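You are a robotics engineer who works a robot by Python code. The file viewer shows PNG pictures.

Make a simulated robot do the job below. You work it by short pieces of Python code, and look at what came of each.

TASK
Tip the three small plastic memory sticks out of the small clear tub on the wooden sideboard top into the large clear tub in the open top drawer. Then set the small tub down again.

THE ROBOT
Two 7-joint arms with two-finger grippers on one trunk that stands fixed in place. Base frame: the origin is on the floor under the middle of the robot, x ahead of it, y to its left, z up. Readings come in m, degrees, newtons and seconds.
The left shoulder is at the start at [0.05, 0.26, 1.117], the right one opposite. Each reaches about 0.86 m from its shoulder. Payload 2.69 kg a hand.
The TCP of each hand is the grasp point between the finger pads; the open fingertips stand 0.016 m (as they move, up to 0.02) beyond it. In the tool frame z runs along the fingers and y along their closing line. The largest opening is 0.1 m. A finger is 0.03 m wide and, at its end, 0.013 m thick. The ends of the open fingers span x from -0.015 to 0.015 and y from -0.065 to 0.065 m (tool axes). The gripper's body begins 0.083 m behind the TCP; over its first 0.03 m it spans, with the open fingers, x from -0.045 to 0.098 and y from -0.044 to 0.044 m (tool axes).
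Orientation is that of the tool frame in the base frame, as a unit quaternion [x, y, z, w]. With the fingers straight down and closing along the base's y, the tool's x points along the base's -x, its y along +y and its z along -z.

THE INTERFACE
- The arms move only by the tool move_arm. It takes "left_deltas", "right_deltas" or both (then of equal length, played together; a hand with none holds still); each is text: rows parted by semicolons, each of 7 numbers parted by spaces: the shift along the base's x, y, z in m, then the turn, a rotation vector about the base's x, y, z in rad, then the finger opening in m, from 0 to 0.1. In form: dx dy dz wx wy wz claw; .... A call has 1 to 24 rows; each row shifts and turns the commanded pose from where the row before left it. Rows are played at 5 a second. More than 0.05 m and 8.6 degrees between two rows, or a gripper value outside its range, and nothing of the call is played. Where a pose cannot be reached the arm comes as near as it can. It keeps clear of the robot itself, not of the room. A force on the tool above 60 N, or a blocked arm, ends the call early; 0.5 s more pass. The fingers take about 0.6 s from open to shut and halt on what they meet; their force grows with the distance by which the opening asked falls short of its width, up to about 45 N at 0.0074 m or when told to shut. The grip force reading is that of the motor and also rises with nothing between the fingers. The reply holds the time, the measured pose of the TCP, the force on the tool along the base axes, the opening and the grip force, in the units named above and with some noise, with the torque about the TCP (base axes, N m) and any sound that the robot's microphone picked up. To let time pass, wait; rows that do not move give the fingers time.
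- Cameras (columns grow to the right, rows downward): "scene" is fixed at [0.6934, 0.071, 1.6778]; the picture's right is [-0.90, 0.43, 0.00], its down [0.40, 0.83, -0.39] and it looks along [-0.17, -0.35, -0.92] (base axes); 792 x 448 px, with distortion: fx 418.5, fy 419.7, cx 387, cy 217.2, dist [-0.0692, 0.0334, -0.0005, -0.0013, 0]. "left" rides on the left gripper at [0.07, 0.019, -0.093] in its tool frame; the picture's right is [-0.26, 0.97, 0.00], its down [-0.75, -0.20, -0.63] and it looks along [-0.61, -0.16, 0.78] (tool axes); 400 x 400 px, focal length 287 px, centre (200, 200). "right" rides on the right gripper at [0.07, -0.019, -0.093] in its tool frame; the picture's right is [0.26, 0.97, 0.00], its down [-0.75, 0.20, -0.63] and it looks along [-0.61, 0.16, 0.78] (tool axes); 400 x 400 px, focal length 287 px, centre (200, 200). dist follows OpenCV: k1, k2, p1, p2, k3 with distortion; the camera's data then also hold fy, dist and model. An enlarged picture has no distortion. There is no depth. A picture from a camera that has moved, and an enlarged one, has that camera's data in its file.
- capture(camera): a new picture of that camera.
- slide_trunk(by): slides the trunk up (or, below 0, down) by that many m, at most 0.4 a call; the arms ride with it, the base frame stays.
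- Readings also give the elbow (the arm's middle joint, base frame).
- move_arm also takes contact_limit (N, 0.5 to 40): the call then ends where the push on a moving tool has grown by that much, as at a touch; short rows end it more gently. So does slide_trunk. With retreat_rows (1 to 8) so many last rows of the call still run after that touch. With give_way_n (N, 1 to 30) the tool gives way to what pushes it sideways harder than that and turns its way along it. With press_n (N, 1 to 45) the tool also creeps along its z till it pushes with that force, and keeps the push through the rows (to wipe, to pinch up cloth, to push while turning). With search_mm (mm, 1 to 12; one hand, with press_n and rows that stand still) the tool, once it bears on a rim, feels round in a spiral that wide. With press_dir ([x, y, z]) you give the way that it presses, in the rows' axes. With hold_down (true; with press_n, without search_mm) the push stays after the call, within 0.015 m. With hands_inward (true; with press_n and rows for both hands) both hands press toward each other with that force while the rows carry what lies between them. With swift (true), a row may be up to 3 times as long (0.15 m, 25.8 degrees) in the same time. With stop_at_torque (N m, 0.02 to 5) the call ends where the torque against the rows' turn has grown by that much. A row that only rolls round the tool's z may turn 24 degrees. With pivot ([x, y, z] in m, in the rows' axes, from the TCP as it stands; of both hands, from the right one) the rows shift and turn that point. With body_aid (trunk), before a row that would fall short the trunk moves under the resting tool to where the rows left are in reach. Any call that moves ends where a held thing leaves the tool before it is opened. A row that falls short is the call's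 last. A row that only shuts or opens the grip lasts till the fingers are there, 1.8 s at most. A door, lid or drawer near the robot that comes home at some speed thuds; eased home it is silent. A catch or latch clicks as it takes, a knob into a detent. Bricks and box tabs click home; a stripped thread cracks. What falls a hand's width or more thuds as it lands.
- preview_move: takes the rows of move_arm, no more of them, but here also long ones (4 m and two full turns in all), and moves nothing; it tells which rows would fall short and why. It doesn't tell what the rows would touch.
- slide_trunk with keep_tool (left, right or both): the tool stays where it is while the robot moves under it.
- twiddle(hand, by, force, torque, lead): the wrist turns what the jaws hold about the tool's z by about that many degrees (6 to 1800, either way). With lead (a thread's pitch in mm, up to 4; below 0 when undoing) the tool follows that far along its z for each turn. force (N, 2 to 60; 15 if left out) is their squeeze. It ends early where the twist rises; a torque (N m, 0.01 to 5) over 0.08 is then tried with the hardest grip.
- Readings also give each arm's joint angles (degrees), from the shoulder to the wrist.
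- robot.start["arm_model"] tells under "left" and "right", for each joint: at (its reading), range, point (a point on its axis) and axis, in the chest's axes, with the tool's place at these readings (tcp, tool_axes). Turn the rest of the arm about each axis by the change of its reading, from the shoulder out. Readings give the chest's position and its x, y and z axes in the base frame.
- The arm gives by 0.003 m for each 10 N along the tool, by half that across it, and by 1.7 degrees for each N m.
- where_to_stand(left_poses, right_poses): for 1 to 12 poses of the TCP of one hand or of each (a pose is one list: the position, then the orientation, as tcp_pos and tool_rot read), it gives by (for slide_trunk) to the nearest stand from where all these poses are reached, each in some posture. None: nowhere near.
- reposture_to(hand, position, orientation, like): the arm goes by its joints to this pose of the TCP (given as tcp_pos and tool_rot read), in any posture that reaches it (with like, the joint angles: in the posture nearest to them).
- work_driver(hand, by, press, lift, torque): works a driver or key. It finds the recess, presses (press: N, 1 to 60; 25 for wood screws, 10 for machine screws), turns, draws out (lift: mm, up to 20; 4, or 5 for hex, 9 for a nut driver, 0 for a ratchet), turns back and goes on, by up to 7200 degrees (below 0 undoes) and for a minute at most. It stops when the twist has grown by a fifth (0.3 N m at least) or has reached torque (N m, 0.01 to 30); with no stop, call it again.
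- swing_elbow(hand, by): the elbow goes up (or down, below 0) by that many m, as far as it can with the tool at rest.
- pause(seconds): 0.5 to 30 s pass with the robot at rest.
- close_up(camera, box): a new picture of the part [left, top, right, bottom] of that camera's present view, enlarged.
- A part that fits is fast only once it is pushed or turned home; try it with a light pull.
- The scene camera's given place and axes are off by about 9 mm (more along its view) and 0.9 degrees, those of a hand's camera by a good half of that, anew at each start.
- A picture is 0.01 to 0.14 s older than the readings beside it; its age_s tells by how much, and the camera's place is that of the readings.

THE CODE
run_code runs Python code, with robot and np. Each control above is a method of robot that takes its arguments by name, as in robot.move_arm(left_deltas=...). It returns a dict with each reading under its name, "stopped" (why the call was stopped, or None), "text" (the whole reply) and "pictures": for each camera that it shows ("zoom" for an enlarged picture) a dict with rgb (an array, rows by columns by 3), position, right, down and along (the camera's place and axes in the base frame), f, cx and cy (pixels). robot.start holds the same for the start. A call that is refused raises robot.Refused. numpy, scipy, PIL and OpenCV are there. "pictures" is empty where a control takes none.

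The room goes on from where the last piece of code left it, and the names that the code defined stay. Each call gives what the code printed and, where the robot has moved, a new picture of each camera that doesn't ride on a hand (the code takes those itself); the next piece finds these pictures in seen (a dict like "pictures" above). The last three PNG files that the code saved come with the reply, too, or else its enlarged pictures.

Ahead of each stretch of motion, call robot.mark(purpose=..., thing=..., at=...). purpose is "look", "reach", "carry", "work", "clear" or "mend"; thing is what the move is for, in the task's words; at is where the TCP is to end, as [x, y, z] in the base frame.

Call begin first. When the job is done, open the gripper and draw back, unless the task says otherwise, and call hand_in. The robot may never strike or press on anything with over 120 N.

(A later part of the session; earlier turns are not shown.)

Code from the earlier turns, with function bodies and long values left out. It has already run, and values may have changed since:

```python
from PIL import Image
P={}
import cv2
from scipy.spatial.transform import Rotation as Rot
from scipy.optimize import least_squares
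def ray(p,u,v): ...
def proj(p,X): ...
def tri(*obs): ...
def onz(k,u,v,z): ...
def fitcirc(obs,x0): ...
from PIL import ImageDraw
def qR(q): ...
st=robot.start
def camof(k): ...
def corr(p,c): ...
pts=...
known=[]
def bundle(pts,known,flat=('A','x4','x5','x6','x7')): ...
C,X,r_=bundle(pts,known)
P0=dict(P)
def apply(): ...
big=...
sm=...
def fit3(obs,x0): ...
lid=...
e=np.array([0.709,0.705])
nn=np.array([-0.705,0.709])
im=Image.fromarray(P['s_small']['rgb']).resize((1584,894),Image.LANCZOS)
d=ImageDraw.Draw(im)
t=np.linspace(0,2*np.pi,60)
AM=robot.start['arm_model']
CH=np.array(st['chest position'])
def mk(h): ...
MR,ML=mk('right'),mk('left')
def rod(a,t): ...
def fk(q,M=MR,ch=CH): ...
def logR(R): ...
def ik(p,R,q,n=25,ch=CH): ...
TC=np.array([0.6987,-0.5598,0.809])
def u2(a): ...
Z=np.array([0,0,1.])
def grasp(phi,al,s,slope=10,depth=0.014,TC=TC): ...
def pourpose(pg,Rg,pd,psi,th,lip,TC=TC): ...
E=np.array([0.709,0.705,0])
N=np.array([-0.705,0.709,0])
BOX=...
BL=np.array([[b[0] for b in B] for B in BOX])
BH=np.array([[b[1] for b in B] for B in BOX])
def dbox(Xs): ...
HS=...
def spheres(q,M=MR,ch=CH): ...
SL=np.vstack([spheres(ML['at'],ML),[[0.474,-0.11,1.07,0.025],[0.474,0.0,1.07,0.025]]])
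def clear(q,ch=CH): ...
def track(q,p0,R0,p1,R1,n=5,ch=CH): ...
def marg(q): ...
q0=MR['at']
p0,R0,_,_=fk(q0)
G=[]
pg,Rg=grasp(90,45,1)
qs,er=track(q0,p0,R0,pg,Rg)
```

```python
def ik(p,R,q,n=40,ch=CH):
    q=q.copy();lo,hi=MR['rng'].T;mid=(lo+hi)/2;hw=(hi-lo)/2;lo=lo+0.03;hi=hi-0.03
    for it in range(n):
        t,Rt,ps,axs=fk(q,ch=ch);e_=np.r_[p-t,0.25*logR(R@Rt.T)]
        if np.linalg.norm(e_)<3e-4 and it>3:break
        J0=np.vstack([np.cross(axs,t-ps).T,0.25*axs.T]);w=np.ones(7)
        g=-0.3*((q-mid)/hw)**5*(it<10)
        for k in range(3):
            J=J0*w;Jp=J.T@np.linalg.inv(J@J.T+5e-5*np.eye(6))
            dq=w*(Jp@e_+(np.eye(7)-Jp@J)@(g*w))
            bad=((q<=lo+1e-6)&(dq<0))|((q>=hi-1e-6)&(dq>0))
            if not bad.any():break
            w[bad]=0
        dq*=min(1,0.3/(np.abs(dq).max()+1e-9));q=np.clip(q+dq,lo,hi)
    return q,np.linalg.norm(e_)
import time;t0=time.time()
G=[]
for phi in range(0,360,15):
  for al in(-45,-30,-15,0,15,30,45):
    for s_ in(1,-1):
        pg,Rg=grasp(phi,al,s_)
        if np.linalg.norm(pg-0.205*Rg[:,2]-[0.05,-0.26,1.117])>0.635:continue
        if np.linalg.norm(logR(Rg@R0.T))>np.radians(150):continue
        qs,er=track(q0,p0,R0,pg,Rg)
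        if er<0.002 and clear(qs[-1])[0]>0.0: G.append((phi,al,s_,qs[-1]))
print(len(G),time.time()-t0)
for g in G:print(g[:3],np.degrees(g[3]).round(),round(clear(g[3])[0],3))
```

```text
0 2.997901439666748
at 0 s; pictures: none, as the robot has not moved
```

```python
def rowtxt(rows): return '; '.join(' '.join('%.5f'%v for v in r) for r in rows)
for g in[(90,45,1),(150,0,1),(240,-45,-1),(180,0,1)]:
    pg,Rg=grasp(*g);w=pg-0.205*Rg[:,2]
    qs,er=track(q0,p0,R0,pg,Rg);print(g,w.round(3),np.linalg.norm(w-[0.05,-0.26,1.117]).round(3),round(er,4),np.degrees(qs[-1]).round(),clear(qs[-1]))
    print(robot.preview_move(right_deltas=rowtxt([np.r_[pg-p0,logR(Rg@R0.T),0.05]]))['text'])
```

```text
(90, 45, 1) [ 0.564 -0.483  0.938] 0.588 0.0621 [-64. 145.   5.  76. 162.   5. -24.] (np.float64(0.0786929248428129), np.float64(0.2772834213934046))
right hand would fall short: row 1 (row 1: joint 1, 2 at its end (1 is at the shoulder); short by 0.055 m and 7.0 degrees; another posture of the arm reaches the last pose; with body_aid the robot looks for a place from which the rows are in reach)
(150, 0, 1) [ 0.623 -0.516  0.997] 0.639 0.0639 [-64. 145.   7.  66. 147. -34. -67.] (np.float64(0.09978417385721663), np.float64(0.2867595595059828))
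right hand would fall short: row 1 (row 1: joint 1, 2 at its end (1 is at the shoulder); short by 0.073 m and 13.0 degrees; another posture of the arm reaches the last pose; with body_aid the robot looks for a place from which the rows are in reach)
(240, -45, -1) [ 0.543 -0.559  0.938] 0.604 0.0702 [-64. 145.  -7.  72. 162.   8.  17.] (np.float64(0.06566154501375235), np.float64(0.3035350271703995))
right hand would fall short: row 1 (row 1: joint 1 at its end (1 is at the shoulder); short by 0.059 m and 8.0 degrees; another posture of the arm reaches the last pose; with body_aid the robot looks for a place from which the rows are in reach)
(180, 0, 1) [ 0.611 -0.56   0.997] 0.647 0.0647 [ -64.  145.    2.   63.  162.  -34. -110.] (np.float64(0.10001335114313606), np.float64(0.3022179161901156))
right hand would fall short: row 1 (row 1: joint 1, 2 at its end (1 is at the shoulder); short by 0.071 m and 18.0 degrees; another posture of the arm reaches the last pose; with body_aid the robot looks for a place from which the rows are in reach)
at 0 s; pictures: scene
```

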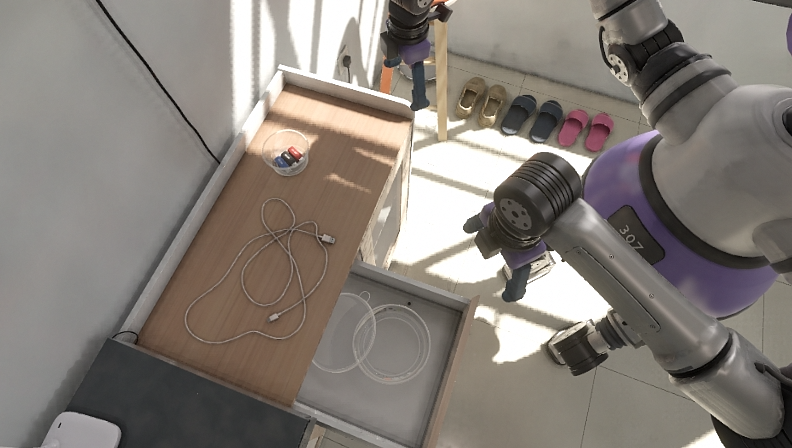

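```python
t0=time.time()
seeds=[np.radians(s_) for s_ in([50,35,0,50,0,-30,0],[50,35,0,50,0,30,0],[70,30,-60,50,100,-50,0],[70,30,60,50,100,-50,0],[70,30,-60,50,-100,50,0],[70,30,60,50,-100,50,0])]
G=[]
for phi in range(0,360,15):
  for al in(-45,-30,-15,0,15,30,45):
    for s_ in(1,-1):
        pg,Rg=grasp(phi,al,s_)
        if np.linalg.norm(pg-0.205*Rg[:,2]-[0.05,-0.26,1.117])>0.63:continue
        sol=[]
        for sd in seeds:
            q,er=ik(pg,Rg,sd,60)
            if er<0.001 and clear(q)[0]>0.01 and marg(q)>8 and all(np.abs(q-o).max()>1.0 for o in sol): sol.append(q);G.append((phi,al,s_,q))
print(len(G),time.time()-t0)
for g in G[::6]:print(g[:3],np.degrees(g[3]).round(),fk(g[3])[2][3].round(2),round(clear(g[3])[0],3))
```

```text
154 3.1246185302734375
(60, 45, 1) [ 51.  16.   3.  43. -16. -54.  19.] [ 0.31 -0.35  0.93] 0.034
(75, 30, 1) [ 56.  21.  -5.  39.   6. -66.   1.] [ 0.32 -0.38  0.96] 0.059
(75, 45, 1) [ 44.  22.  -3.  54.   6. -54.   3.] [ 0.28 -0.38  0.91] 0.034
(90, 30, 1) [ 50.  27. -11.  48.  23. -67. -13.] [ 0.29 -0.41  0.94] 0.059
(90, 45, -1) [ 58.  -3.  65.  58. -19. -55. 118.] [ 0.34 -0.26  0.95] 0.05
(105, 30, -1) [ 70.  48. -80.  50. -99.  46. -15.] [ 0.27 -0.49  1.04] 0.059
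(105, 45, -1) [ 57.   1.  64.  57.  -8. -67. 103.] [ 0.33 -0.28  0.94] 0.05
(120, 15, -1) [ 65.   9.  52.  38. -32. -78. 111.] [ 0.35 -0.33  0.99] 0.065
(120, 30, -1) [ 61.   7.  58.  48. -18. -77. 100.] [ 0.34 -0.32  0.97] 0.059
(120, 45, -1) [ 57.   8.  63.  51.  -1. -77.  90.] [ 0.33 -0.32  0.95] 0.05
(135, 15, 1) [  66.   41.  -56.   37. -108.   69.  123.] [ 0.29 -0.47  1.02] 0.065
(135, 30, 1) [  52.   29.    8.   40. -143.   78.  104.] [ 0.29 -0.42  0.95] 0.059
(135, 45, 1) [ 56.  47. -46.  36. -75.  58.  98.] [ 0.25 -0.49  0.99] 0.034
(180, -45, 1) [ 60.  33. -53.  42.  13. -81. -76.] [ 0.3  -0.42  0.98] 0.05
(180, -30, 1) [  91.   35. -135.   43.   90.  -57.  -70.] [ 0.33 -0.44  1.11] 0.059
(180, -15, 1) [ 64.  38. -48.  37.  44. -77. -94.] [ 0.3  -0.45  1.01] 0.065
(180, -15, -1) [  75.   42.  -82.   38. -110.   69.  -89.] [ 0.3  -0.46  1.05] 0.065
(195, -45, -1) [ 64.  44. -74.  53.  29. -69. 102.] [ 0.28 -0.47  1.01] 0.027
(195, -30, -1) [ 69.  46. -77.  49.  51. -66.  90.] [ 0.28 -0.48  1.03] 0.058
(195, -15, -1) [ 59.  19.  26.  37. -17. -79.  46.] [ 0.32 -0.37  0.97] 0.065
(210, -45, -1) [ 42.  14.  21.  58. -25. -60.  42.] [ 0.28 -0.34  0.89] 0.027
(210, -30, 1) [  53.   42.  -36.   50. -148.   67.   61.] [ 0.26 -0.47  0.98] 0.059
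(225, -45, 1) [  44.   45.  -33.   57. -155.   52.   56.] [ 0.23 -0.48  0.95] 0.05
(225, -30, 1) [  52.   41.  -29.   45. -142.   62.   38.] [ 0.26 -0.47  0.97] 0.059
(240, -45, 1) [ 82.   7. 116.  51. -53. -37. 125.] [ 0.37 -0.32  1.06] 0.05
(255, -45, 1) [ 70.  15.  90.  37. -32. -52. 127.] [ 0.35 -0.36  1.01] 0.05
at 0 s; pictures: none, as the robot has not moved
```

```python
t0=time.time()
F=np.array([0.633,-0.032,0]);res_=[]
def tubpts(Rw,lip,pd):
    t=np.linspace(0,2*np.pi,16,endpoint=False);l0=TC+0.057*u2(pd)
    Q=np.vstack([np.c_[TC[0]+r0*np.cos(t),TC[1]+r0*np.sin(t),z+0*t] for r0,z in((0.0584,0.809),(0.046,0.752))])
    return lip+(Q-l0)@Rw.T
def lipz(th): return np.interp(th,[0,40,80,130],[0.80,0.755,0.70,0.695])
for gi,(phi,al,s_,qg) in enumerate(G):
  if abs(al)<30: continue
  pg,Rg=grasp(phi,al,s_)
  for gam in(90,120,150,180):
    pd=phi-np.sign(al)*gam
    for dyaw in range(-90,121,30):
        psi=pd+dyaw
        p,R,_=pourpose(pg,Rg,pd,psi,120,F-0.025*u2(psi)+Z*lipz(120))
        w=p-0.205*R[:,2]
        if np.linalg.norm(w-[0.05,-0.26,1.117])>0.635: continue
        S=np.array([np.r_[p+R@h[:3],h[3]] for h in HS])
        if (dbox(S[:,:3]).min(1)-S[:,3]).min()<0.015: continue
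        q=qg;tr=0;mm=99;cl=(9,9);ok=True
        p1,R1,_=pourpose(pg,Rg,pd,psi,0,F-0.025*u2(psi)+Z*0.83)
        qs,er=track(q,pg+0.08*Z,Rg,p1,R1,3)
        if er>0.002: continue
        q=qs[-1]
        for th in(30,60,80,100,120):
            p,R,_=pourpose(pg,Rg,pd,psi,th,F-0.025*u2(psi)+Z*lipz(th));q,er=ik(p,R,q);qs.append(q)
            if er>0.002: ok=False;break
        if not ok: continue
        cl=np.array([clear(q) for q in qs]).min(0);dq=np.abs(np.diff(np.vstack([qg,qs]),axis=0))
        res_.append((round(np.degrees(dq.sum())),round(np.degrees(dq.max())),phi,al,s_,gam,dyaw,psi%360,cl.round(3),round(min(map(marg,qs))),gi))
print(len(res_),time.time()-t0)
res_.sort(key=lambda r:r[0])
for r in [r for r in res_ if r[8][0]>0.015][:50]:print(r)
```

```text
0 12.691577672958374
at 0 s; pictures: none, as the robot has not moved
```

```python
t0=time.time()
# final poses, which don't depend on where on the rim I grip
fin=[]
for al in(-55,-45,-35,35,45,55):
  for s_ in(1,-1):
    pg,Rg=grasp(0,al,s_)
    for gam in(90,105,120,135,150,165,180):
      pd=-np.sign(al)*gam
      for psi in range(90,330,15):
        p,R,_=pourpose(pg,Rg,pd,psi,122,F-0.025*u2(psi)+Z*0.70)
        w=p-0.205*R[:,2];rr=np.linalg.norm(w-[0.05,-0.26,1.117])
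        if rr>0.625: continue
        S=np.array([np.r_[p+R@h[:3],h[3]] for h in HS]);c=(dbox(S[:,:3]).min(1)-S[:,3]).min()
        if c>0.02: fin.append((al,s_,gam,psi,round(c,3),round(rr,3),w.round(2)))
print(len(fin))
res_=[]
for gi,(phi,al,s_,qg) in enumerate(G):
  for f in fin:
    if f[0]!=al or f[1]!=s_: continue
    gam,psi=f[2:4];pg,Rg=grasp(phi,al,s_);pd=phi-np.sign(al)*gam
    dy=(psi-pd+180)%360-180
    lean_dir=phi+np.sign(al)*80
    y0=np.clip((200-lean_dir+180)%360-180,-60,60)  # yaw on arrival: wrist toward the shoulder
    dy=y0+((dy-y0+180)%360-180)
    p1,R1,_=pourpose(pg,Rg,pd,pd+y0,0,F+0.03*u2(pd+y0)+Z*0.83)
    qs,er=track(qg,pg+0.08*Z,Rg,p1,R1,3)
    if er>0.002: continue
    q=qs[-1];ok=True
    for th in(20,40,60,80,100,122):
        ps_=pd+y0+(dy-y0)*min(1,th/110)
        p,R,_=pourpose(pg,Rg,pd,ps_,th,F+np.interp(th,[0,70],[0.03,-0.025])*u2(ps_)+Z*(lipz(th)+0.005));q,er=ik(p,R,q);qs.append(q)
        if er>0.002: ok=False;break
    if not ok: continue
    cl=np.array([clear(q) for q in qs]).min(0);dq=np.abs(np.diff(np.vstack([qg,qs]),axis=0))
    res_.append((round(np.degrees(dq.sum())),round(np.degrees(dq.max())),phi,al,s_,gam,round(y0),round(dy),psi,cl.round(3),round(min(map(marg,qs))),gi))
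print(len(res_),time.time()-t0)
res_.sort(key=lambda r:r[0])
for r in [r for r in res_ if r[9][0]>0.015][:40]:print(r)
for f in fin[::max(1,len(fin)//40)]:print(f)
```

```text
147
416 35.332632541656494
(417, 39, 180, -45, -1, 90, 60, 0, 270, array([0.028, 0.009]), 19, 81)
(418, 34, 195, -45, -1, 90, 60, -15, 270, array([0.028, 0.01 ]), 26, 102)
(434, 40, 60, 45, -1, 165, 60, 0, 255, array([0.022, 0.011]), 34, 4)
(434, 31, 210, -45, -1, 90, 60, -30, 270, array([0.028, 0.01 ]), 28, 121)
(435, 31, 210, -45, -1, 90, 60, -30, 270, array([ 0.028, -0.006]), 15, 122)
(436, 34, 195, -45, -1, 90, 60, -15, 270, array([ 0.028, -0.01 ]), 18, 103)
(439, 40, 60, 45, 1, 165, 60, 0, 255, array([0.022, 0.011]), 33, 1)
(446, 34, 75, 45, 1, 165, 45, -15, 255, array([0.022, 0.015]), 33, 13)
(446, 33, 75, 45, -1, 165, 45, -15, 255, array([0.022, 0.015]), 34, 15)
(446, 31, 225, -45, -1, 90, 55, -45, 270, array([0.028, 0.011]), 30, 134)
(447, 39, 180, -45, -1, 90, 60, -15, 255, array([0.028, 0.009]), 19, 81)
(450, 31, 225, -45, -1, 90, 55, -45, 270, array([ 0.028, -0.001]), 18, 135)
(457, 33, 75, 45, 1, 150, 45, -15, 270, array([0.034, 0.013]), 16, 12)
(458, 34, 195, -45, -1, 90, 60, -30, 255, array([0.028, 0.012]), 25, 102)
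(461, 33, 75, 45, 1, 150, 45, -15, 270, array([0.034, 0.011]), 29, 13)
(463, 41, 60, 45, 1, 150, 60, 0, 270, array([0.034, 0.01 ]), 29, 1)
(464, 39, 180, -45, -1, 90, 60, 0, 270, array([ 0.028, -0.01 ]), 26, 82)
(467, 40, 180, -45, -1, 105, 60, -30, 255, array([0.039, 0.006]), 16, 81)
(472, 33, 75, 45, -1, 165, 45, -15, 255, array([0.022, 0.011]), 16, 16)
(474, 34, 195, -45, -1, 90, 60, -30, 255, array([ 0.028, -0.009]), 18, 103)
(475, 31, 210, -45, -1, 90, 60, -45, 255, array([0.028, 0.01 ]), 27, 121)
(476, 33, 75, 45, 1, 165, 45, -15, 255, array([0.022, 0.006]), 18, 14)
(478, 39, 180, -45, -1, 90, 60, -30, 240, array([ 0.031, -0.017]), 26, 82)
(478, 39, 180, -45, -1, 90, 60, -15, 255, array([ 0.028, -0.012]), 26, 82)
(479, 39, 180, -45, -1, 90, 60, -30, 240, array([0.031, 0.009]), 19, 81)
(479, 40, 180, -45, -1, 105, 60, -30, 255, array([ 0.039, -0.033]), 25, 82)
(480, 40, 60, 45, 1, 165, 60, 0, 255, array([0.022, 0.005]), 19, 2)
(480, 33, 75, 45, 1, 150, 45, -45, 240, array([0.04 , 0.013]), 28, 13)
(482, 40, 60, 45, -1, 165, 60, 0, 255, array([0.022, 0.008]), 18, 5)
(483, 37, 195, -45, -1, 90, 60, -45, 240, array([ 0.031, -0.007]), 18, 103)
(484, 41, 60, 45, 1, 150, 60, -30, 240, array([0.04 , 0.012]), 28, 1)
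(486, 31, 210, -45, -1, 90, 60, -45, 255, array([ 0.028, -0.007]), 15, 122)
(487, 41, 60, 45, -1, 150, 60, -15, 255, array([0.033, 0.007]), 31, 4)
(487, 39, 75, 45, -1, 150, 45, -30, 255, array([0.033, 0.005]), 32, 15)
(487, 31, 90, 45, 1, 150, 30, -30, 270, array([0.034, 0.013]), 18, 22)
(487, 34, 195, -45, -1, 105, 60, -45, 255, array([0.039, 0.007]), 17, 102)
(487, 31, 225, -45, -1, 90, 55, -60, 255, array([0.028, 0.01 ]), 29, 134)
(488, 35, 75, 45, 1, 150, 45, -30, 255, array([ 0.04 , -0.005]), 17, 14)
(490, 41, 60, 45, 1, 150, 60, -15, 255, array([ 0.04 , -0.007]), 18, 2)
(490, 38, 75, 45, -1, 150, 45, -30, 255, array([ 0.033, -0.   ]), 15, 16)
(-55, 1, 120, 210, np.float64(0.024), np.float64(0.53), array([ 0.48, -0.14,  0.84]))
(-55, 1, 150, 210, np.float64(0.023), np.float64(0.578), array([ 0.54, -0.2 ,  0.81]))
(-55, 1, 165, 210, np.float64(0.021), np.float64(0.615), array([ 0.57, -0.22,  0.79]))
(-55, -1, 90, 270, np.float64(0.041), np.float64(0.591), array([ 0.56, -0.21,  0.82]))
(-55, -1, 105, 240, np.float64(0.054), np.float64(0.551), array([ 0.52, -0.17,  0.84]))
(-55, -1, 120, 195, np.float64(0.025), np.float64(0.524), array([ 0.46, -0.09,  0.84]))
(-55, -1, 120, 240, np.float64(0.062), np.float64(0.58), array([ 0.55, -0.2 ,  0.84]))
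(-55, -1, 135, 195, np.float64(0.041), np.float64(0.53), array([ 0.48, -0.13,  0.83]))
(-55, -1, 135, 240, np.float64(0.036), np.float64(0.617), array([ 0.59, -0.21,  0.83]))
(-55, -1, 150, 210, np.float64(0.054), np.float64(0.578), array([ 0.54, -0.2 ,  0.81]))
(-55, -1, 165, 195, np.float64(0.031), np.float64(0.579), array([ 0.52, -0.2 ,  0.79]))
(-45, -1, 90, 255, np.float64(0.027), np.float64(0.566), array([ 0.51, -0.19,  0.79]))
(-45, -1, 105, 240, np.float64(0.04), np.float64(0.553), array([ 0.5 , -0.18,  0.81]))
(-45, -1, 120, 225, np.float64(0.051), np.float64(0.546), array([ 0.49, -0.17,  0.81]))
(-45, -1, 135, 195, np.float64(0.025), np.float64(0.529), array([ 0.46, -0.12,  0.81]))
(-45, -1, 135, 240, np.float64(0.028), np.float64(0.608), array([ 0.57, -0.22,  0.81]))
(-45, -1, 150, 225, np.float64(0.031), np.float64(0.603), array([ 0.56, -0.22,  0.79]))
(-35, -1, 105, 255, np.float64(0.022), np.float64(0.593), array([ 0.53, -0.21,  0.78]))
(-35, -1, 135, 210, np.float64(0.03), np.float64(0.544), array([ 0.47, -0.15,  0.78]))
(-35, -1, 150, 210, np.float64(0.024), np.float64(0.561), array([ 0.49, -0.18,  0.77]))
(35, 1, 105, 225, np.float64(0.023), np.float64(0.587), array([ 0.53, -0.21,  0.78]))
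(35, 1, 120, 240, np.float64(0.028), np.float64(0.596), array([ 0.54, -0.22,  0.78]))
(35, 1, 135, 255, np.float64(0.021), np.float64(0.61), array([ 0.56, -0.23,  0.78]))
(35, -1, 135, 225, np.float64(0.021), np.float64(0.547), array([ 0.47, -0.16,  0.78]))
(45, 1, 90, 195, np.float64(0.027), np.float64(0.542), array([ 0.47, -0.15,  0.79]))
(45, 1, 105, 195, np.float64(0.024), np.float64(0.529), array([ 0.46, -0.12,  0.81]))
(45, 1, 105, 240, np.float64(0.03), np.float64(0.606), array([ 0.57, -0.22,  0.81]))
(45, 1, 120, 240, np.float64(0.052), np.float64(0.575), array([ 0.53, -0.2 ,  0.81]))
(45, 1, 135, 240, np.float64(0.051), np.float64(0.552), array([ 0.5 , -0.18,  0.81]))
(45, 1, 150, 255, np.float64(0.039), np.float64(0.566), array([ 0.51, -0.19,  0.79]))
(45, -1, 120, 240, np.float64(0.03), np.float64(0.575), array([ 0.53, -0.2 ,  0.81]))
(45, -1, 150, 240, np.float64(0.039), np.float64(0.542), array([ 0.47, -0.15,  0.79]))
(55, 1, 90, 165, np.float64(0.02), np.float64(0.533), array([ 0.45, -0.06,  0.82]))
(55, 1, 90, 210, np.float64(0.045), np.float64(0.558), array([ 0.52, -0.18,  0.82]))
(55, 1, 105, 180, np.float64(0.032), np.float64(0.529), array([ 0.45, -0.06,  0.84]))
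(55, 1, 105, 225, np.float64(0.059), np.float64(0.559), array([ 0.53, -0.18,  0.84]))
(55, 1, 120, 180, np.float64(0.029), np.float64(0.546), array([ 0.45, -0.02,  0.84]))
(55, 1, 120, 225, np.float64(0.064), np.float64(0.536), array([ 0.49, -0.15,  0.84]))
(55, 1, 135, 180, np.float64(0.022), np.float64(0.574), array([0.46, 0.03, 0.83]))
(55, 1, 135, 225, np.float64(0.044), np.float64(0.527), array([ 0.47, -0.12,  0.83]))
(55, 1, 135, 270, np.float64(0.047), np.float64(0.601), array([ 0.58, -0.21,  0.83]))
(55, 1, 150, 270, np.float64(0.054), np.float64(0.577), array([ 0.54, -0.2 ,  0.81]))
(55, 1, 165, 270, np.float64(0.032), np.float64(0.566), array([ 0.5 , -0.18,  0.79]))
(55, -1, 105, 240, np.float64(0.026), np.float64(0.593), array([ 0.57, -0.2 ,  0.84]))
(55, -1, 120, 210, np.float64(0.028), np.float64(0.525), array([ 0.47, -0.11,  0.84]))
(55, -1, 135, 180, np.float64(0.022), np.float64(0.574), array([0.46, 0.03, 0.83]))
(55, -1, 135, 225, np.float64(0.041), np.float64(0.527), array([ 0.47, -0.12,  0.83]))
(55, -1, 150, 240, np.float64(0.035), np.float64(0.532), array([ 0.47, -0.13,  0.81]))
(55, -1, 165, 255, np.float64(0.031), np.float64(0.545), array([ 0.47, -0.14,  0.79]))
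at 0 s; pictures: none, as the robot has not moved
```

```python
Rr=qR(st['right_tool_rot']);tr_=np.array(st['right_tcp_pos'])
for uv in[(765,697),(835,612),(828,490),(755,570)]:
    o,d=ray(P['r0'],uv[0]*.4,uv[1]*.4);o=Rr.T@(o-tr_);d=Rr.T@d;print('pad',(o+d*(0.05-o[1])/d[1]).round(4))
for phi in(70,80,90):
  pg,Rg=grasp(phi,40,1,depth=0.013);pp=pg-0.13*Rg[:,2]
  for sd in seeds+[np.radians([55,35,-40,50,45,-55,0])]:
    qg,er=ik(pg,Rg,sd,60)
    if er>0.001: continue
    qp,er=ik(pp,Rg,qg)
    T=np.array([fk(q0+(qp-q0)*f)[0] for f in np.linspace(0,1,11)]);L=p0+(pp-p0)*np.linspace(0,1,11)[:,None]
    print(phi,np.degrees(qg).round(),np.degrees(qp).round(),'dev',np.linalg.norm(T-L,axis=1).max().round(3),'minz',T[:,2].min().round(3),'n',(T@N).min().round(3),np.array([clear(q0+(qp-q0)*f) for f in np.linspace(0,1,11)]).min(0).round(3))
```

```text
pad [-0.0187  0.05   -0.0223]
pad [ 0.0023  0.05   -0.0223]
pad [ 0.0117  0.05   -0.0055]
pad [-0.01    0.05   -0.0018]
70 [ 49.  20.  -2.  47.  -1. -59.   7.] [ 39.  21.  -0.  84.   1. -86.   9.] dev 0.206 minz 0.872 n -0.812 [0.073 0.205]
70 [ 49.  16.   7.  47.  -7. -59.   3.] [ 39.  15.   7.  84.  -6. -86.   2.] dev 0.211 minz 0.875 n -0.819 [0.07  0.199]
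70 [ 71.  41. -83.  47.  49. -47.  40.] [ 76.  57. -81.  84.  45. -67.  52.] dev 0.207 minz 0.849 n -0.791 [0.069 0.205]
70 [ 49.  22.  -8.  47.   4. -59.  11.] [ 39.  26.  -6.  84.   6. -86.  14.] dev 0.204 minz 0.871 n -0.808 [0.075 0.205]
70 [  75.   41.  -94.   47. -125.   44. -137.] [  86.   57.  -96.   84. -130.   63. -124.] dev 0.266 minz 0.865 n -0.879 [0.127 0.205]
70 [ 56.  34. -42.  47.  26. -55.  26.] [ 50.  47. -39.  84.  29. -78.  37.] dev 0.201 minz 0.866 n -0.796 [0.082 0.205]
80 [ 45.  25.  -5.  53.  13. -59.  -2.] [ 35.  30.  -2.  88.  16. -84.   4.] dev 0.178 minz 0.882 n -0.799 [0.078 0.231]
80 [ 46.  27. -10.  53.  16. -58.   0.] [ 35.  34.  -7.  88.  19. -82.   8.] dev 0.177 minz 0.882 n -0.796 [0.079 0.231]
80 [ 69.  45. -81.  53.  54. -43.  29.] [ 73.  63. -78.  88.  49. -60.  41.] dev 0.189 minz 0.866 n -0.787 [0.076 0.231]
80 [ 45.  24.  -5.  53.  12. -59.  -3.] [ 35.  29.  -2.  88.  15. -84.   3.] dev 0.178 minz 0.882 n -0.799 [0.078 0.231]
80 [  73.   46.  -91.   53. -122.   40. -148.] [  83.   63.  -92.   88. -128.   56. -135.] dev 0.266 minz 0.885 n -0.874 [0.136 0.231]
80 [ 52.  39. -41.  53.  34. -53.  15.] [ 46.  54. -37.  88.  37. -72.  27.] dev 0.178 minz 0.881 n -0.791 [0.083 0.231]
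90 [ 43.  30.  -9.  56.  26. -58. -13.] [ 32.  39.  -4.  89.  31. -79.  -2.] dev 0.154 minz 0.89 n -0.791 [0.086 0.252]
90 [ 47.  38. -29.  56.  39. -53.  -3.] [ 37.  54. -24.  89.  43. -69.  11.] dev 0.153 minz 0.889 n -0.789 [0.089 0.252]
90 [ 66.  49. -77.  56.  61. -39.  13.] [ 70.  68. -75.  89.  56. -53.  27.] dev 0.172 minz 0.881 n -0.787 [0.076 0.252]
90 [ 43.  26.  -2.  56.  21. -59. -17.] [ 32.  33.   3.  89.  25. -82.  -8.] dev 0.157 minz 0.89 n -0.793 [0.084 0.252]
90 [  44.   32.  -15.   56. -150.   57.  170.] [  32.   30.    6.   89. -157.   83.  169.] dev 0.3 minz 0.894 n -0.851 [0.103 0.252]
90 [  43.   25.   -0.   56. -160.   60.  162.] [  32.   30.    5.   89. -157.   83.  169.] dev 0.299 minz 0.894 n -0.851 [0.103 0.252]
90 [ 50.  42. -39.  56.  44. -50.   1.] [ 42.  59. -34.  89.  47. -65.  15.] dev 0.156 minz 0.889 n -0.789 [0.088 0.252]
at 0 s; pictures: none, as the robot has not moved
```

```python
from scipy.interpolate import PchipInterpolator
PHI,AL=90,40
pg,Rg=grasp(PHI,AL,1,depth=0.013);qg,_=ik(pg,Rg,np.radians([47,38,-29,56,39,-53,-3]))
def plan(pg,Rg,TC,gam=130,psi=240,thend=120,zl=0.697):
    pd=PHI-gam;l0=TC+0.057*u2(pd);L=F-0.025*u2(psi);dy=(psi-pd+180)%360-180
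    # time, lip xyz, yaw, tilt
    K=np.array([[0,*l0,0,0],[0.6,l0[0]-0.004,l0[1]+0.008,l0[2]+0.04,0,0],[1.6,0.725,-0.42,0.865,0,0],[2.8,0.67,-0.17,0.845,-12,10],
       [3.6,0.648,-0.065,0.79,-30,30],[4.4,L[0],L[1]-0.015,0.728,dy*0.65,58],[5.2,L[0],L[1]-0.003,zl+0.003,dy*0.9,82],[6.2,L[0],L[1],zl,dy,103],[7.2,L[0],L[1],zl,dy,thend]])
    f=PchipInterpolator(K[:,0],K[:,1:])
    def pose(t):
        k=f(t);return (*pourpose(pg,Rg,pd,pd+k[3],k[4],k[:3],TC),k)
    return pose,pd
def tubclear(Rw,lip,pd):
    Q=tubpts(Rw,lip,pd);return dbox(Q).min()
for gam,psi in((130,240),(135,250),(145,250)):
  pose,pd=plan(pg,Rg,TC,gam,psi);q=qg;print(gam,psi)
  for t in np.arange(0,7.21,0.4):
    p,R,Rw,k=pose(min(t,7.2));q,er=ik(p,R,q)
    print(round(t,1),p.round(3),np.degrees(q).round(),round(er,3),np.round(clear(q),3),round(tubclear(Rw,k[:3],pd),3),fk(q)[2][5].round(2))
```

```text
130 240
0.0 [ 0.706 -0.508  0.796] [ 47.  38. -30.  56.  39. -53.  -3.] 0.0 [0.045 0.3  ] 0.0 [ 0.57 -0.48  0.95]
0.4 [ 0.704 -0.504  0.827] [ 48.  40. -29.  61.  39. -57.  -1.] 0.0 [0.076 0.293] 0.031 [ 0.57 -0.48  0.98]
0.8 [ 0.7   -0.485  0.841] [ 48.  41. -30.  65.  38. -60.   3.] 0.0 [0.091 0.277] 0.045 [ 0.57 -0.46  1.  ]
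1.2 [ 0.696 -0.415  0.849] [ 47.  38. -33.  74.  32. -66.  13.] 0.0 [0.098 0.209] 0.053 [ 0.56 -0.39  1.  ]
1.6 [ 0.689 -0.331  0.852] [ 47.  33. -38.  81.  25. -72.  23.] 0.0 [0.101 0.13 ] 0.056 [ 0.56 -0.3   1.01]
2.0 [ 0.677 -0.246  0.852] [ 49.  25. -43.  83.  19. -80.  32.] 0.0 [0.112 0.054] 0.054 [ 0.55 -0.22  1.01]
2.4 [ 0.662 -0.154  0.85 ] [ 52.  14. -48.  80.  15. -88.  43.] 0.0 [0.136 0.   ] 0.047 [ 0.54 -0.12  1.01]
2.8 [ 0.653 -0.075  0.847] [ 56.   4. -51.  72.  15. -91.  54.] 0.0 [ 0.14 -0.01] 0.074 [ 0.55 -0.04  1.02]
3.2 [ 0.653 -0.013  0.837] [ 60.  -6. -52.  57.  19. -90.  64.] 0.0 [ 0.126 -0.003] 0.096 [0.57 0.01 1.02]
3.6 [0.663 0.025 0.821] [ 65. -12. -50.  41.  27. -82.  73.] 0.0 [ 0.121 -0.007] 0.063 [0.59 0.03 1.01]
4.0 [0.679 0.036 0.806] [ 68. -14. -47.  29.  35. -72.  79.] 0.0 [ 0.118 -0.01 ] 0.043 [0.62 0.   1.  ]
4.4 [0.692 0.029 0.793] [ 64.  -9. -44.  34.  42. -65.  87.] 0.0 [0.117 0.008] 0.032 [ 0.63 -0.04  0.98]
4.8 [0.698 0.011 0.786] [ 56.  -2. -42.  46.  44. -58.  99.] 0.0 [0.118 0.049] 0.026 [ 0.61 -0.08  0.95]
5.2 [ 0.696 -0.007  0.782] [ 48.   3. -40.  57.  42. -50. 109.] 0.0 [0.113 0.08 ] 0.024 [ 0.59 -0.11  0.92]
5.6 [ 0.691 -0.022  0.783] [ 41.   6. -36.  64.  42. -42. 112.] 0.0 [0.105 0.104] 0.022 [ 0.56 -0.13  0.9 ]
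6.0 [ 0.684 -0.033  0.783] [ 36.   7. -33.  68.  44. -35. 110.] 0.0 [0.098 0.121] 0.021 [ 0.54 -0.15  0.87]
6.4 [ 0.678 -0.043  0.782] [ 33.   9. -32.  69.  55. -27. 102.] 0.0 [0.086 0.144] 0.021 [ 0.53 -0.17  0.85]
6.8 [ 0.673 -0.052  0.78 ] [ 31.  12. -34.  68.  76. -20.  87.] 0.0 [0.065 0.17 ] 0.021 [ 0.52 -0.18  0.83]
7.2 [ 0.669 -0.06   0.777] [ 28.  10. -29.  66.  98. -20.  62.] 0.0 [0.046 0.194] 0.021 [ 0.52 -0.2   0.8 ]
135 250
0.0 [ 0.706 -0.508  0.796] [ 47.  38. -30.  56.  39. -53.  -3.] 0.0 [0.045 0.3  ] 0.0 [ 0.57 -0.48  0.95]
0.4 [ 0.704 -0.504  0.827] [ 48.  40. -29.  61.  39. -57.  -1.] 0.0 [0.076 0.293] 0.031 [ 0.57 -0.48  0.98]
0.8 [ 0.701 -0.485  0.841] [ 48.  41. -30.  65.  38. -60.   3.] 0.0 [0.091 0.277] 0.045 [ 0.57 -0.46  1.  ]
1.2 [ 0.697 -0.413  0.849] [ 47.  38. -33.  74.  31. -66.  13.] 0.0 [0.098 0.208] 0.053 [ 0.57 -0.39  1.  ]
1.6 [ 0.692 -0.327  0.852] [ 48.  32. -38.  80.  25. -72.  23.] 0.0 [0.101 0.128] 0.056 [ 0.56 -0.3   1.01]
2.0 [ 0.681 -0.242  0.852] [ 49.  24. -43.  82.  19. -79.  32.] 0.0 [0.112 0.054] 0.054 [ 0.55 -0.21  1.01]
2.4 [ 0.666 -0.15   0.85 ] [ 52.  14. -47.  79.  15. -87.  43.] 0.0 [0.136 0.002] 0.047 [ 0.55 -0.12  1.01]
2.8 [ 0.657 -0.072  0.848] [ 56.   3. -51.  71.  15. -90.  54.] 0.0 [ 0.14  -0.009] 0.073 [ 0.55 -0.04  1.02]
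3.2 [ 0.659 -0.011  0.838] [ 61.  -6. -52.  56.  18. -88.  65.] 0.0 [ 0.125 -0.003] 0.096 [0.57 0.01 1.02]
3.6 [0.667 0.026 0.823] [ 64. -12. -50.  42.  25. -81.  74.] 0.0 [ 0.119 -0.006] 0.064 [0.59 0.03 1.01]
4.0 [0.674 0.039 0.808] [ 64. -11. -48.  40.  34. -73.  79.] 0.0 [ 0.114 -0.002] 0.041 [0.61 0.   1.  ]
4.4 [0.681 0.036 0.796] [ 60.  -6. -45.  43.  42. -65.  83.] 0.0 [0.111 0.019] 0.03 [ 0.61 -0.04  0.97]
4.8 [0.688 0.021 0.789] [ 54.  -1. -42.  50.  46. -57.  90.] 0.0 [0.11  0.056] 0.026 [ 0.6  -0.08  0.95]
5.2 [0.689 0.003 0.786] [ 47.   4. -40.  58.  48. -49.  95.] 0.0 [0.11  0.082] 0.024 [ 0.58 -0.11  0.92]
5.6 [ 0.685 -0.012  0.787] [ 42.   7. -37.  63.  52. -42.  95.] 0.0 [0.106 0.107] 0.022 [ 0.57 -0.14  0.9 ]
6.0 [ 0.681 -0.024  0.787] [ 38.   8. -35.  65.  59. -35.  91.] 0.0 [0.095 0.129] 0.021 [ 0.55 -0.16  0.87]
6.4 [ 0.677 -0.035  0.785] [ 35.  10. -33.  65.  74. -30.  79.] 0.0 [0.084 0.153] 0.021 [ 0.55 -0.18  0.85]
6.8 [ 0.673 -0.045  0.783] [ 32.   9. -29.  63.  90. -29.  63.] 0.0 [0.065 0.178] 0.021 [ 0.54 -0.2   0.82]
7.2 [ 0.67  -0.054  0.78 ] [ 29.   6. -22.  60. 101. -33.  48.] 0.0 [0.043 0.2  ] 0.021 [ 0.54 -0.21  0.8 ]
145 250
0.0 [ 0.706 -0.508  0.796] [ 47.  38. -30.  56.  39. -53.  -3.] 0.0 [0.045 0.3  ] 0.0 [ 0.57 -0.48  0.95]
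0.4 [ 0.703 -0.504  0.827] [ 48.  40. -29.  61.  39. -57.  -1.] 0.0 [0.076 0.293] 0.031 [ 0.57 -0.48  0.98]
0.8 [ 0.702 -0.484  0.841] [ 48.  40. -30.  65.  37. -60.   3.] 0.0 [0.091 0.276] 0.045 [ 0.57 -0.46  1.  ]
1.2 [ 0.701 -0.409  0.849] [ 48.  37. -34.  73.  31. -66.  13.] 0.0 [0.098 0.206] 0.053 [ 0.57 -0.38  1.  ]
1.6 [ 0.7   -0.321  0.852] [ 49.  30. -38.  78.  24. -72.  23.] 0.0 [0.101 0.126] 0.056 [ 0.57 -0.29  1.01]
2.0 [ 0.691 -0.235  0.852] [ 51.  22. -43.  79.  19. -78.  32.] 0.0 [0.111 0.055] 0.054 [ 0.56 -0.21  1.01]
2.4 [ 0.676 -0.144  0.851] [ 53.  12. -47.  77.  14. -85.  43.] 0.0 [0.135 0.008] 0.047 [ 0.55 -0.11  1.01]
2.8 [ 0.666 -0.067  0.849] [ 56.   3. -51.  69.  14. -88.  54.] 0.0 [ 0.139 -0.007] 0.07 [ 0.55 -0.04  1.02]
3.2 [ 0.67  -0.009  0.84 ] [ 61.  -7. -51.  55.  16. -85.  67.] 0.0 [ 0.122 -0.002] 0.097 [0.57 0.01 1.02]
3.6 [0.676 0.027 0.827] [ 63. -11. -50.  46.  21. -78.  77.] 0.0 [ 0.113 -0.001] 0.067 [0.58 0.03 1.01]
4.0 [0.677 0.04  0.813] [ 60.  -8. -49.  49.  29. -70.  82.] 0.0 [0.107 0.01 ] 0.042 [0.59 0.   0.99]
4.4 [0.679 0.037 0.802] [ 55.  -3. -46.  54.  37. -62.  84.] 0.0 [0.1   0.038] 0.032 [ 0.59 -0.04  0.97]
4.8 [0.683 0.023 0.796] [ 50.   2. -43.  59.  40. -53.  90.] 0.0 [0.097 0.06 ] 0.027 [ 0.58 -0.08  0.94]
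5.2 [0.683 0.005 0.793] [ 43.   5. -40.  65.  40. -44.  96.] 0.0 [0.094 0.088] 0.024 [ 0.56 -0.11  0.91]
5.6 [ 0.679 -0.01   0.794] [ 38.   7. -38.  69.  44. -36.  96.] 0.0 [0.095 0.106] 0.023 [ 0.54 -0.13  0.89]
6.0 [ 0.675 -0.023  0.793] [ 34.   9. -36.  71.  51. -28.  93.] 0.0 [0.093 0.126] 0.022 [ 0.53 -0.15  0.87]
6.4 [ 0.67  -0.035  0.792] [ 33.  13. -39.  70.  68. -19.  81.] 0.0 [0.081 0.151] 0.022 [ 0.52 -0.17  0.84]
6.8 [ 0.667 -0.046  0.79 ] [ 31.  13. -37.  68.  97. -17.  55.] 0.0 [0.059 0.177] 0.022 [ 0.52 -0.18  0.82]
7.2 [ 0.663 -0.055  0.786] [ 26.   7. -24.  65. 107. -25.  36.] 0.0 [0.038 0.202] 0.022 [ 0.51 -0.2   0.79]
at 0 s; pictures: none, as the robot has not moved
```

```python
pp=pg-0.12*Rg[:,2];qp,_=ik(pp,Rg,qg);print(pp,np.degrees(qp).round())
robot.mark(purpose='reach',thing='small clear tub',at=[float(v) for v in pp])
o=robot.reposture_to(hand='right',position=[float(v) for v in pp],orientation=[float(v) for v in Rot.from_matrix(Rg).as_quat()],like=[float(v) for v in np.degrees(qp).round(1)])
print(o['text'])
def snap(name,cam,box=None):
    p=robot.capture(camera=cam)['pictures'][cam] if box is None else robot.close_up(camera=cam,box=box)['pictures']['zoom']
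    P0[name]=p;P[name]=corr(p,C[name[0]]);return P[name]
def overlay(name,circs,fn,sc=2):
    im=Image.fromarray(P[name]['rgb']);im=im.resize((im.width*sc,im.height*sc),Image.LANCZOS);d=ImageDraw.Draw(im);t=np.linspace(0,2*np.pi,48)
    for x,y,z,r0 in circs:
        for u,v in proj(P[name],np.c_[x+r0*np.cos(t),y+r0*np.sin(t),z+0*t])*sc: d.ellipse([u-1.5,v-1.5,u+1.5,v+1.5],fill='lime')
    im.save(fn)
snap('r1','right');overlay('r1',[(*TC,0.0584),(TC[0],TC[1],0.753,0.045)],'a.png',3)
```

```text
[ 0.62920129 -0.49159476  0.88672628] [ 38.  53. -24.  87.  42. -68.  10.]
time_s: 2.9
left_tcp_pos: [0.474, -0.0538, 1.0666]
left_tool_rot: [0.0, 1.0, 0.0, -0.001]
left_force: [0.1, -0.3, -0.6]
left_wrist_torque: [-0.03, 0.02, 0.0]
left_width: 0.1001
left_grasp_force: 0.1
left_joint angles: [110.4, 0.4, -89.5, 71.9, -70.7, 96.8, -107.3]
left_elbow: [0.3611, 0.2453, 1.2259]
right_tcp_pos: [0.6282, -0.4919, 0.8874]
right_tool_rot: [-0.027, 0.936, -0.083, 0.34]
right_force: [0.6, -0.2, 0.5]
right_wrist_torque: [0.0, 0.01, 0.01]
right_width: 0.0999
right_grasp_force: 0.0
right_joint angles: [38.8, 53.0, -25.5, 87.5, 42.3, -69.0, 10.9]
right_elbow: [0.1913, -0.5156, 0.9637]
trunk travel left (down, up): [-0.175, 0.148]
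chest position: [-0.0001, 0.0005, 1.1115]
chest axes: [[1.0, 0.0, 0.0], [0.0, 1.0, 0.0], [0.0, 0.0, 1.0]]
at 3 s; pictures: scene, a.png
```

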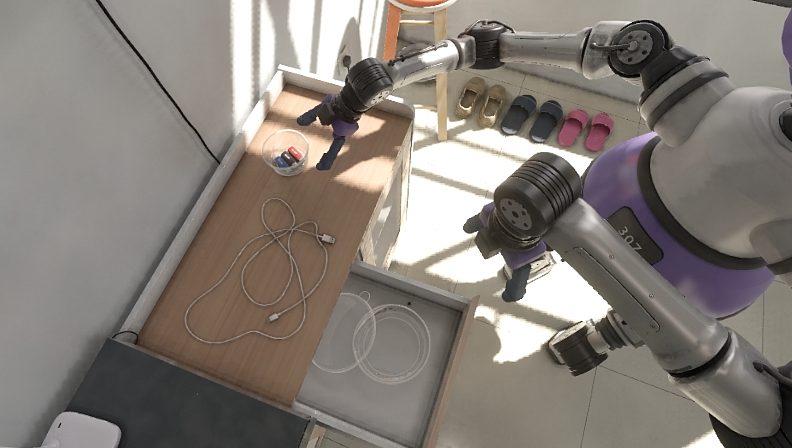

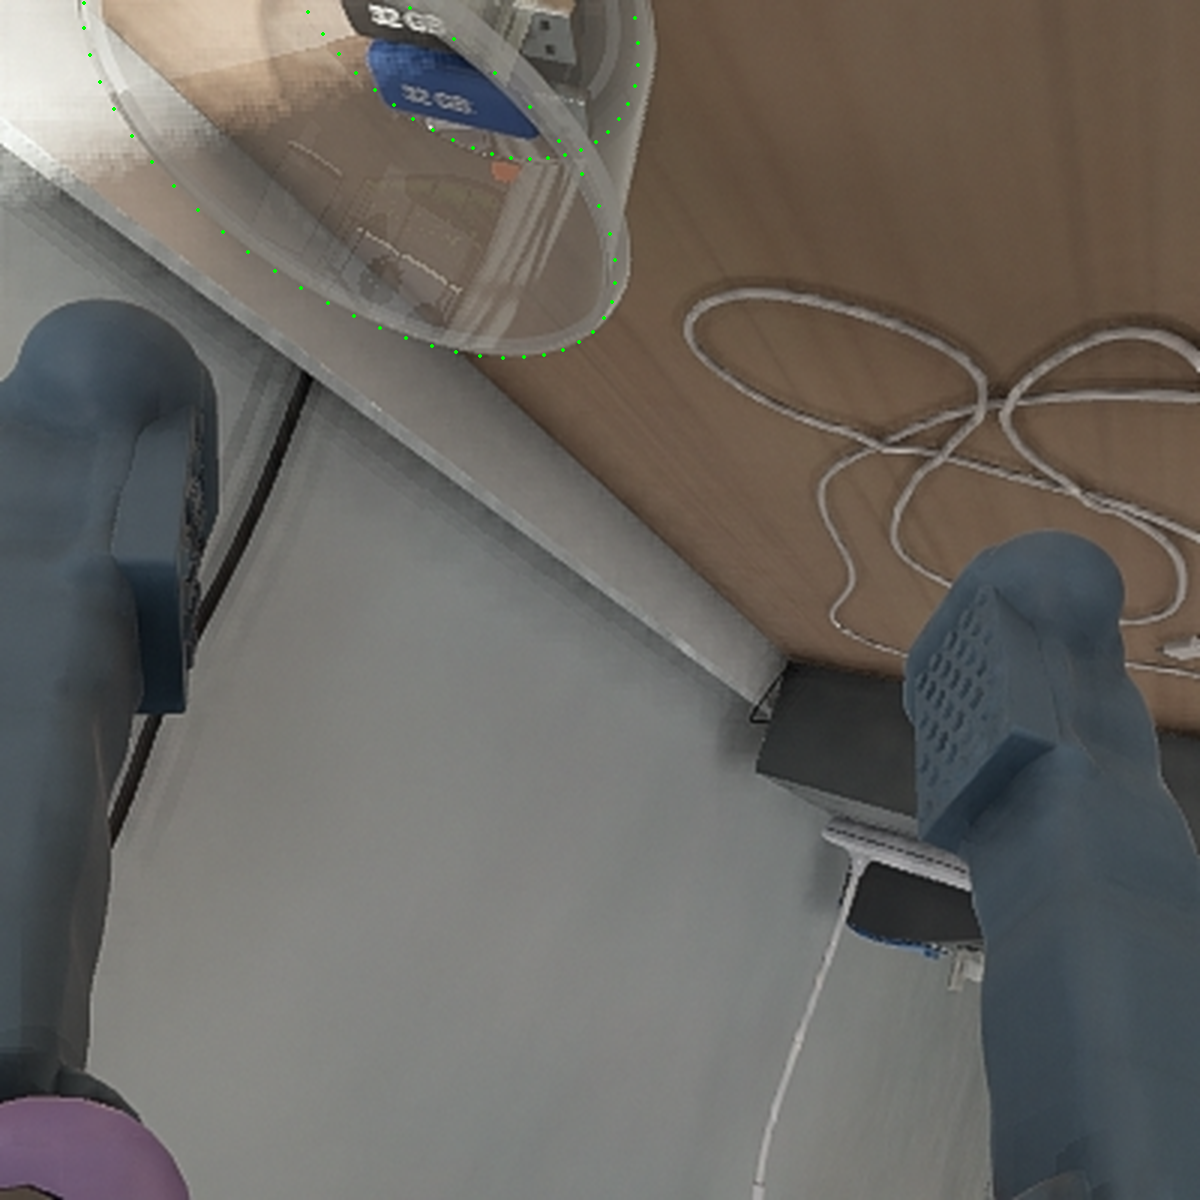

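```python
for k in P0:P[k]=P0[k]
pts['x5'].append(('r1',886/3,445/3));pts['x6'].append(('r1',940/3,455/3));pts['x7'].append(('r1',1075/3,490/3))
pts['blue'].append(('r1',437/3,100/3));pts['black'].append(('r1',407/3,20/3))
C,X,r_=bundle(pts,known);apply()
for c in C: print(c,C[c][:3].round(4),np.degrees(C[c][3:]).round(2))
print({n:X[n] for n in X},np.abs(r_.fun).max())
sm['r1']=[(u/3,v/3) for u,v in[(90,20),(140,130),(235,230),(370,320),(510,357),(600,330),(630,260),(610,180),(540,85)]]
fs=fitcirc(sm,[0.7,-0.56,0.81,0.058]);print(fs)
print(fitcirc(big,[0.65,-0.05,0.67,0.09])[0],fit3(lid,[0.75,-0.13,0.65,0.095,0.28,-0.26])[0])
overlay('r1',[fs[0]],'a.png',2)
```

```text
s [-0.0061 -0.0046  0.0039] [ 0.65 -1.01 -0.32]
l [-0.0026 -0.0031  0.0006] [ 0.43 -0.32  0.  ]
r [-0.0011  0.0013  0.0062] [-0.08  0.12  0.25]
{'A': array([ 0.7891, -0.2076,  0.7525]), 'C': array([ 0.8662, -0.1963,  0.7523]), 'UA': array([ 0.6921, -0.3201,  0.7522]), 'x4': array([ 0.7111, -0.3371,  0.7517]), 'x5': array([ 0.8052, -0.3876,  0.7516]), 'x6': array([ 0.7985, -0.3695,  0.7509]), 'x7': array([ 0.7867, -0.3195,  0.7487]), 'UM': array([ 0.6812, -0.3088,  0.7538]), 'dot': array([ 0.5628, -0.1258,  0.5995]), 'tab': array([ 0.6535, -0.187 ,  0.6618]), 'blue': array([ 0.7234, -0.5633,  0.759 ]), 'black': array([ 0.7025, -0.5709,  0.7588])} 2.869565225506653
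(array([ 0.6978, -0.5591,  0.807 ,  0.0583]), array([-0.0005, -0.0002,  0.0005,  0.0004, -0.0018,  0.0009, -0.0014,
        0.0015, -0.0008, -0.0008, -0.0034,  0.0011,  0.0005,  0.0002,
        0.0002, -0.0003, -0.0007,  0.0019,  0.0012, -0.0003,  0.0001,
        0.0009,  0.0007]))
[ 0.6479 -0.0474  0.662   0.093 ] [ 0.7517 -0.1287  0.6452  0.0961  0.2902 -0.2613]
at 3 s; pictures: a.png
```

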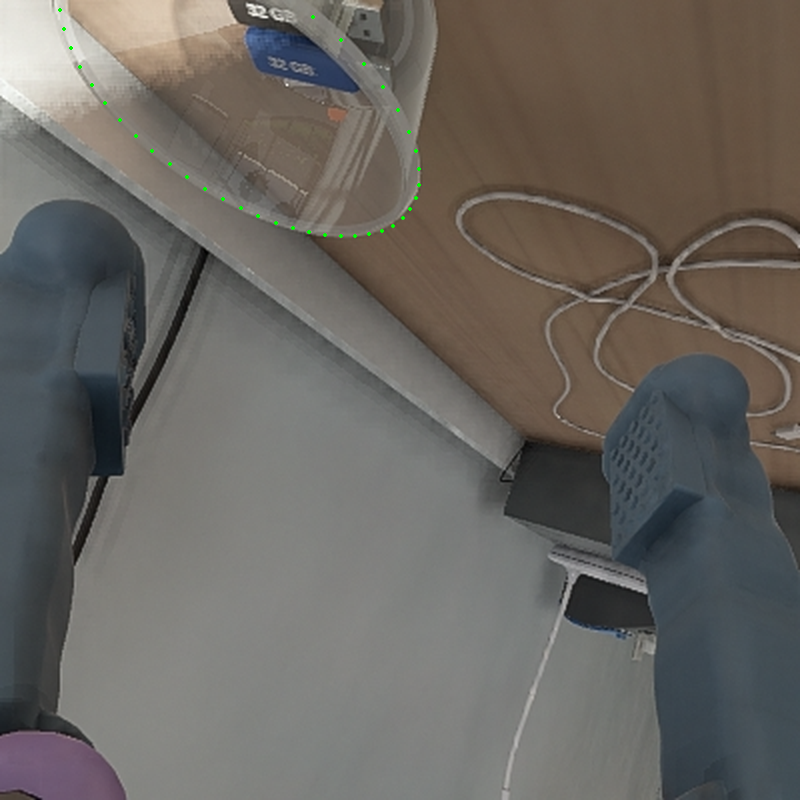

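```python
TC=np.array([0.6980,-0.5592,0.807]);F=np.array([0.632,-0.032,0])
cmd=[pp.copy(),Rg.copy()]
pg,Rg=grasp(PHI,AL,1,depth=0.014,TC=TC);print(pg)
def mkrows(poses,w,start):
    p,R=start;rows=[];w=np.broadcast_to(w,len(poses))
    for (p1,R1),wi in zip(poses,w):
        rows.append(np.r_[p1-p,logR(R1@R.T),wi]);p,R=p1,R1
    return np.array(rows)
GAM,PSI=135,245
pose,pd=plan(pg,Rg,TC,GAM,PSI,thend=125,zl=0.695)
ps=[(pg,Rg)]+[pose(t)[:2] for t in np.linspace(0.4,7.2,18)]
rr=mkrows(ps,0.03,cmd);lr=np.zeros_like(rr);lr[:,6]=0.1;lr[2:6,:3]=np.array([-0.01,0.15,0.05])/4
print(robot.preview_move(right_deltas=rowtxt(rr),left_deltas=rowtxt(lr))['text'])
```

```text
[ 0.70622318 -0.50713107  0.79321269]
every row is in reach
at 3 s; pictures: scene
```

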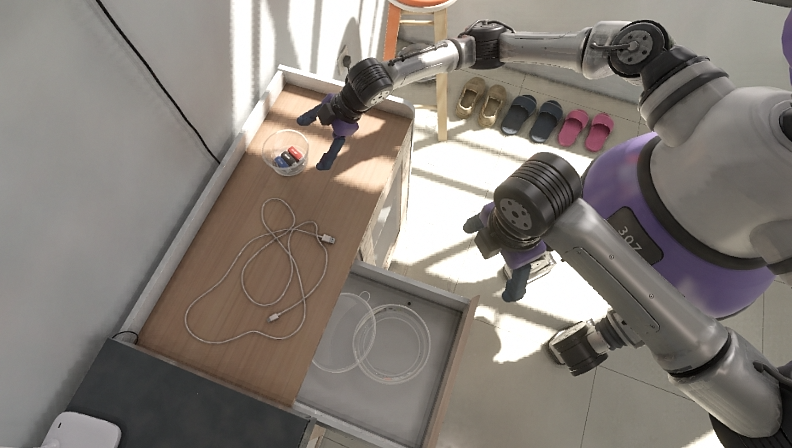

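```python
def go(poses,w,left=None,**kw):
    rr=mkrows(poses,w,cmd)
    assert np.linalg.norm(rr[:,:3],axis=1).max()<0.0499 and np.degrees(np.linalg.norm(rr[:,3:6],axis=1)).max()<8.55,(np.linalg.norm(rr[:,:3],axis=1).max(),np.degrees(np.linalg.norm(rr[:,3:6],axis=1)).max())
    if left is not None: kw['left_deltas']=rowtxt(left)
    o=robot.move_arm(right_deltas=rowtxt(rr),**kw)
    if o['stopped']: cmd[:]=[np.array(o['right_tcp_pos']),qR(o['right_tool_rot'])]
    else: cmd[:]=[poses[-1][0].copy(),poses[-1][1].copy()]
    print(o['text']);print('cmd',cmd[0].round(4),'rot err',np.degrees(logR(qR(o['right_tool_rot'])@cmd[1].T)).round(2))
    return o
robot.mark(purpose='reach',thing='small clear tub',at=[float(v) for v in pg])
fr=[0.1,0.25,0.42,0.59,0.74,0.86,0.95,1.0]
o=go([(pp+(pg-pp)*f,Rg) for f in fr],[0.06,0.034,0.03,0.03,0.03,0.03,0.03,0.03])
snap('r2','right');overlay('r2',[(*TC,0.0584)],'a.png',2)
Image.fromarray(snap('s2','scene',[240,100,370,200])['rgb']).save('b.png')
```

```text
time_s: 4.8
left_tcp_pos: [0.474, -0.0539, 1.0666]
left_tool_rot: [0.0, 1.0, 0.0, -0.001]
left_force: [0.5, 0.0, -0.4]
left_wrist_torque: [0.01, -0.01, -0.01]
left_width: 0.1001
left_grasp_force: 0.0
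left_joint angles: [110.4, 0.4, -89.5, 71.9, -70.7, 96.8, -107.3]
left_elbow: [0.3611, 0.2453, 1.2259]
right_tcp_pos: [0.7066, -0.5052, 0.7926]
right_tool_rot: [-0.031, 0.937, -0.082, 0.339]
right_force: [0.9, 0.0, 0.1]
right_wrist_torque: [-0.01, 0.01, -0.02]
right_width: 0.0299
right_grasp_force: 0.0
right_joint angles: [47.1, 38.8, -30.4, 56.3, 39.1, -53.0, -2.2]
right_elbow: [0.2542, -0.4591, 0.9475]
right joints allow a turn about the tool's z of: [250.0, -180.0]
trunk travel left (down, up): [-0.17, 0.153]
chest position: [-0.0, 0.0005, 1.1114]
chest axes: [[1.0, 0.0, -0.0001], [0.0, 1.0, 0.0], [0.0001, 0.0, 1.0]]
cmd [ 0.7062 -0.5071  0.7932] rot err [-0.05  0.23  0.1 ]
at 5 s; pictures: scene, a.png, b.png
```

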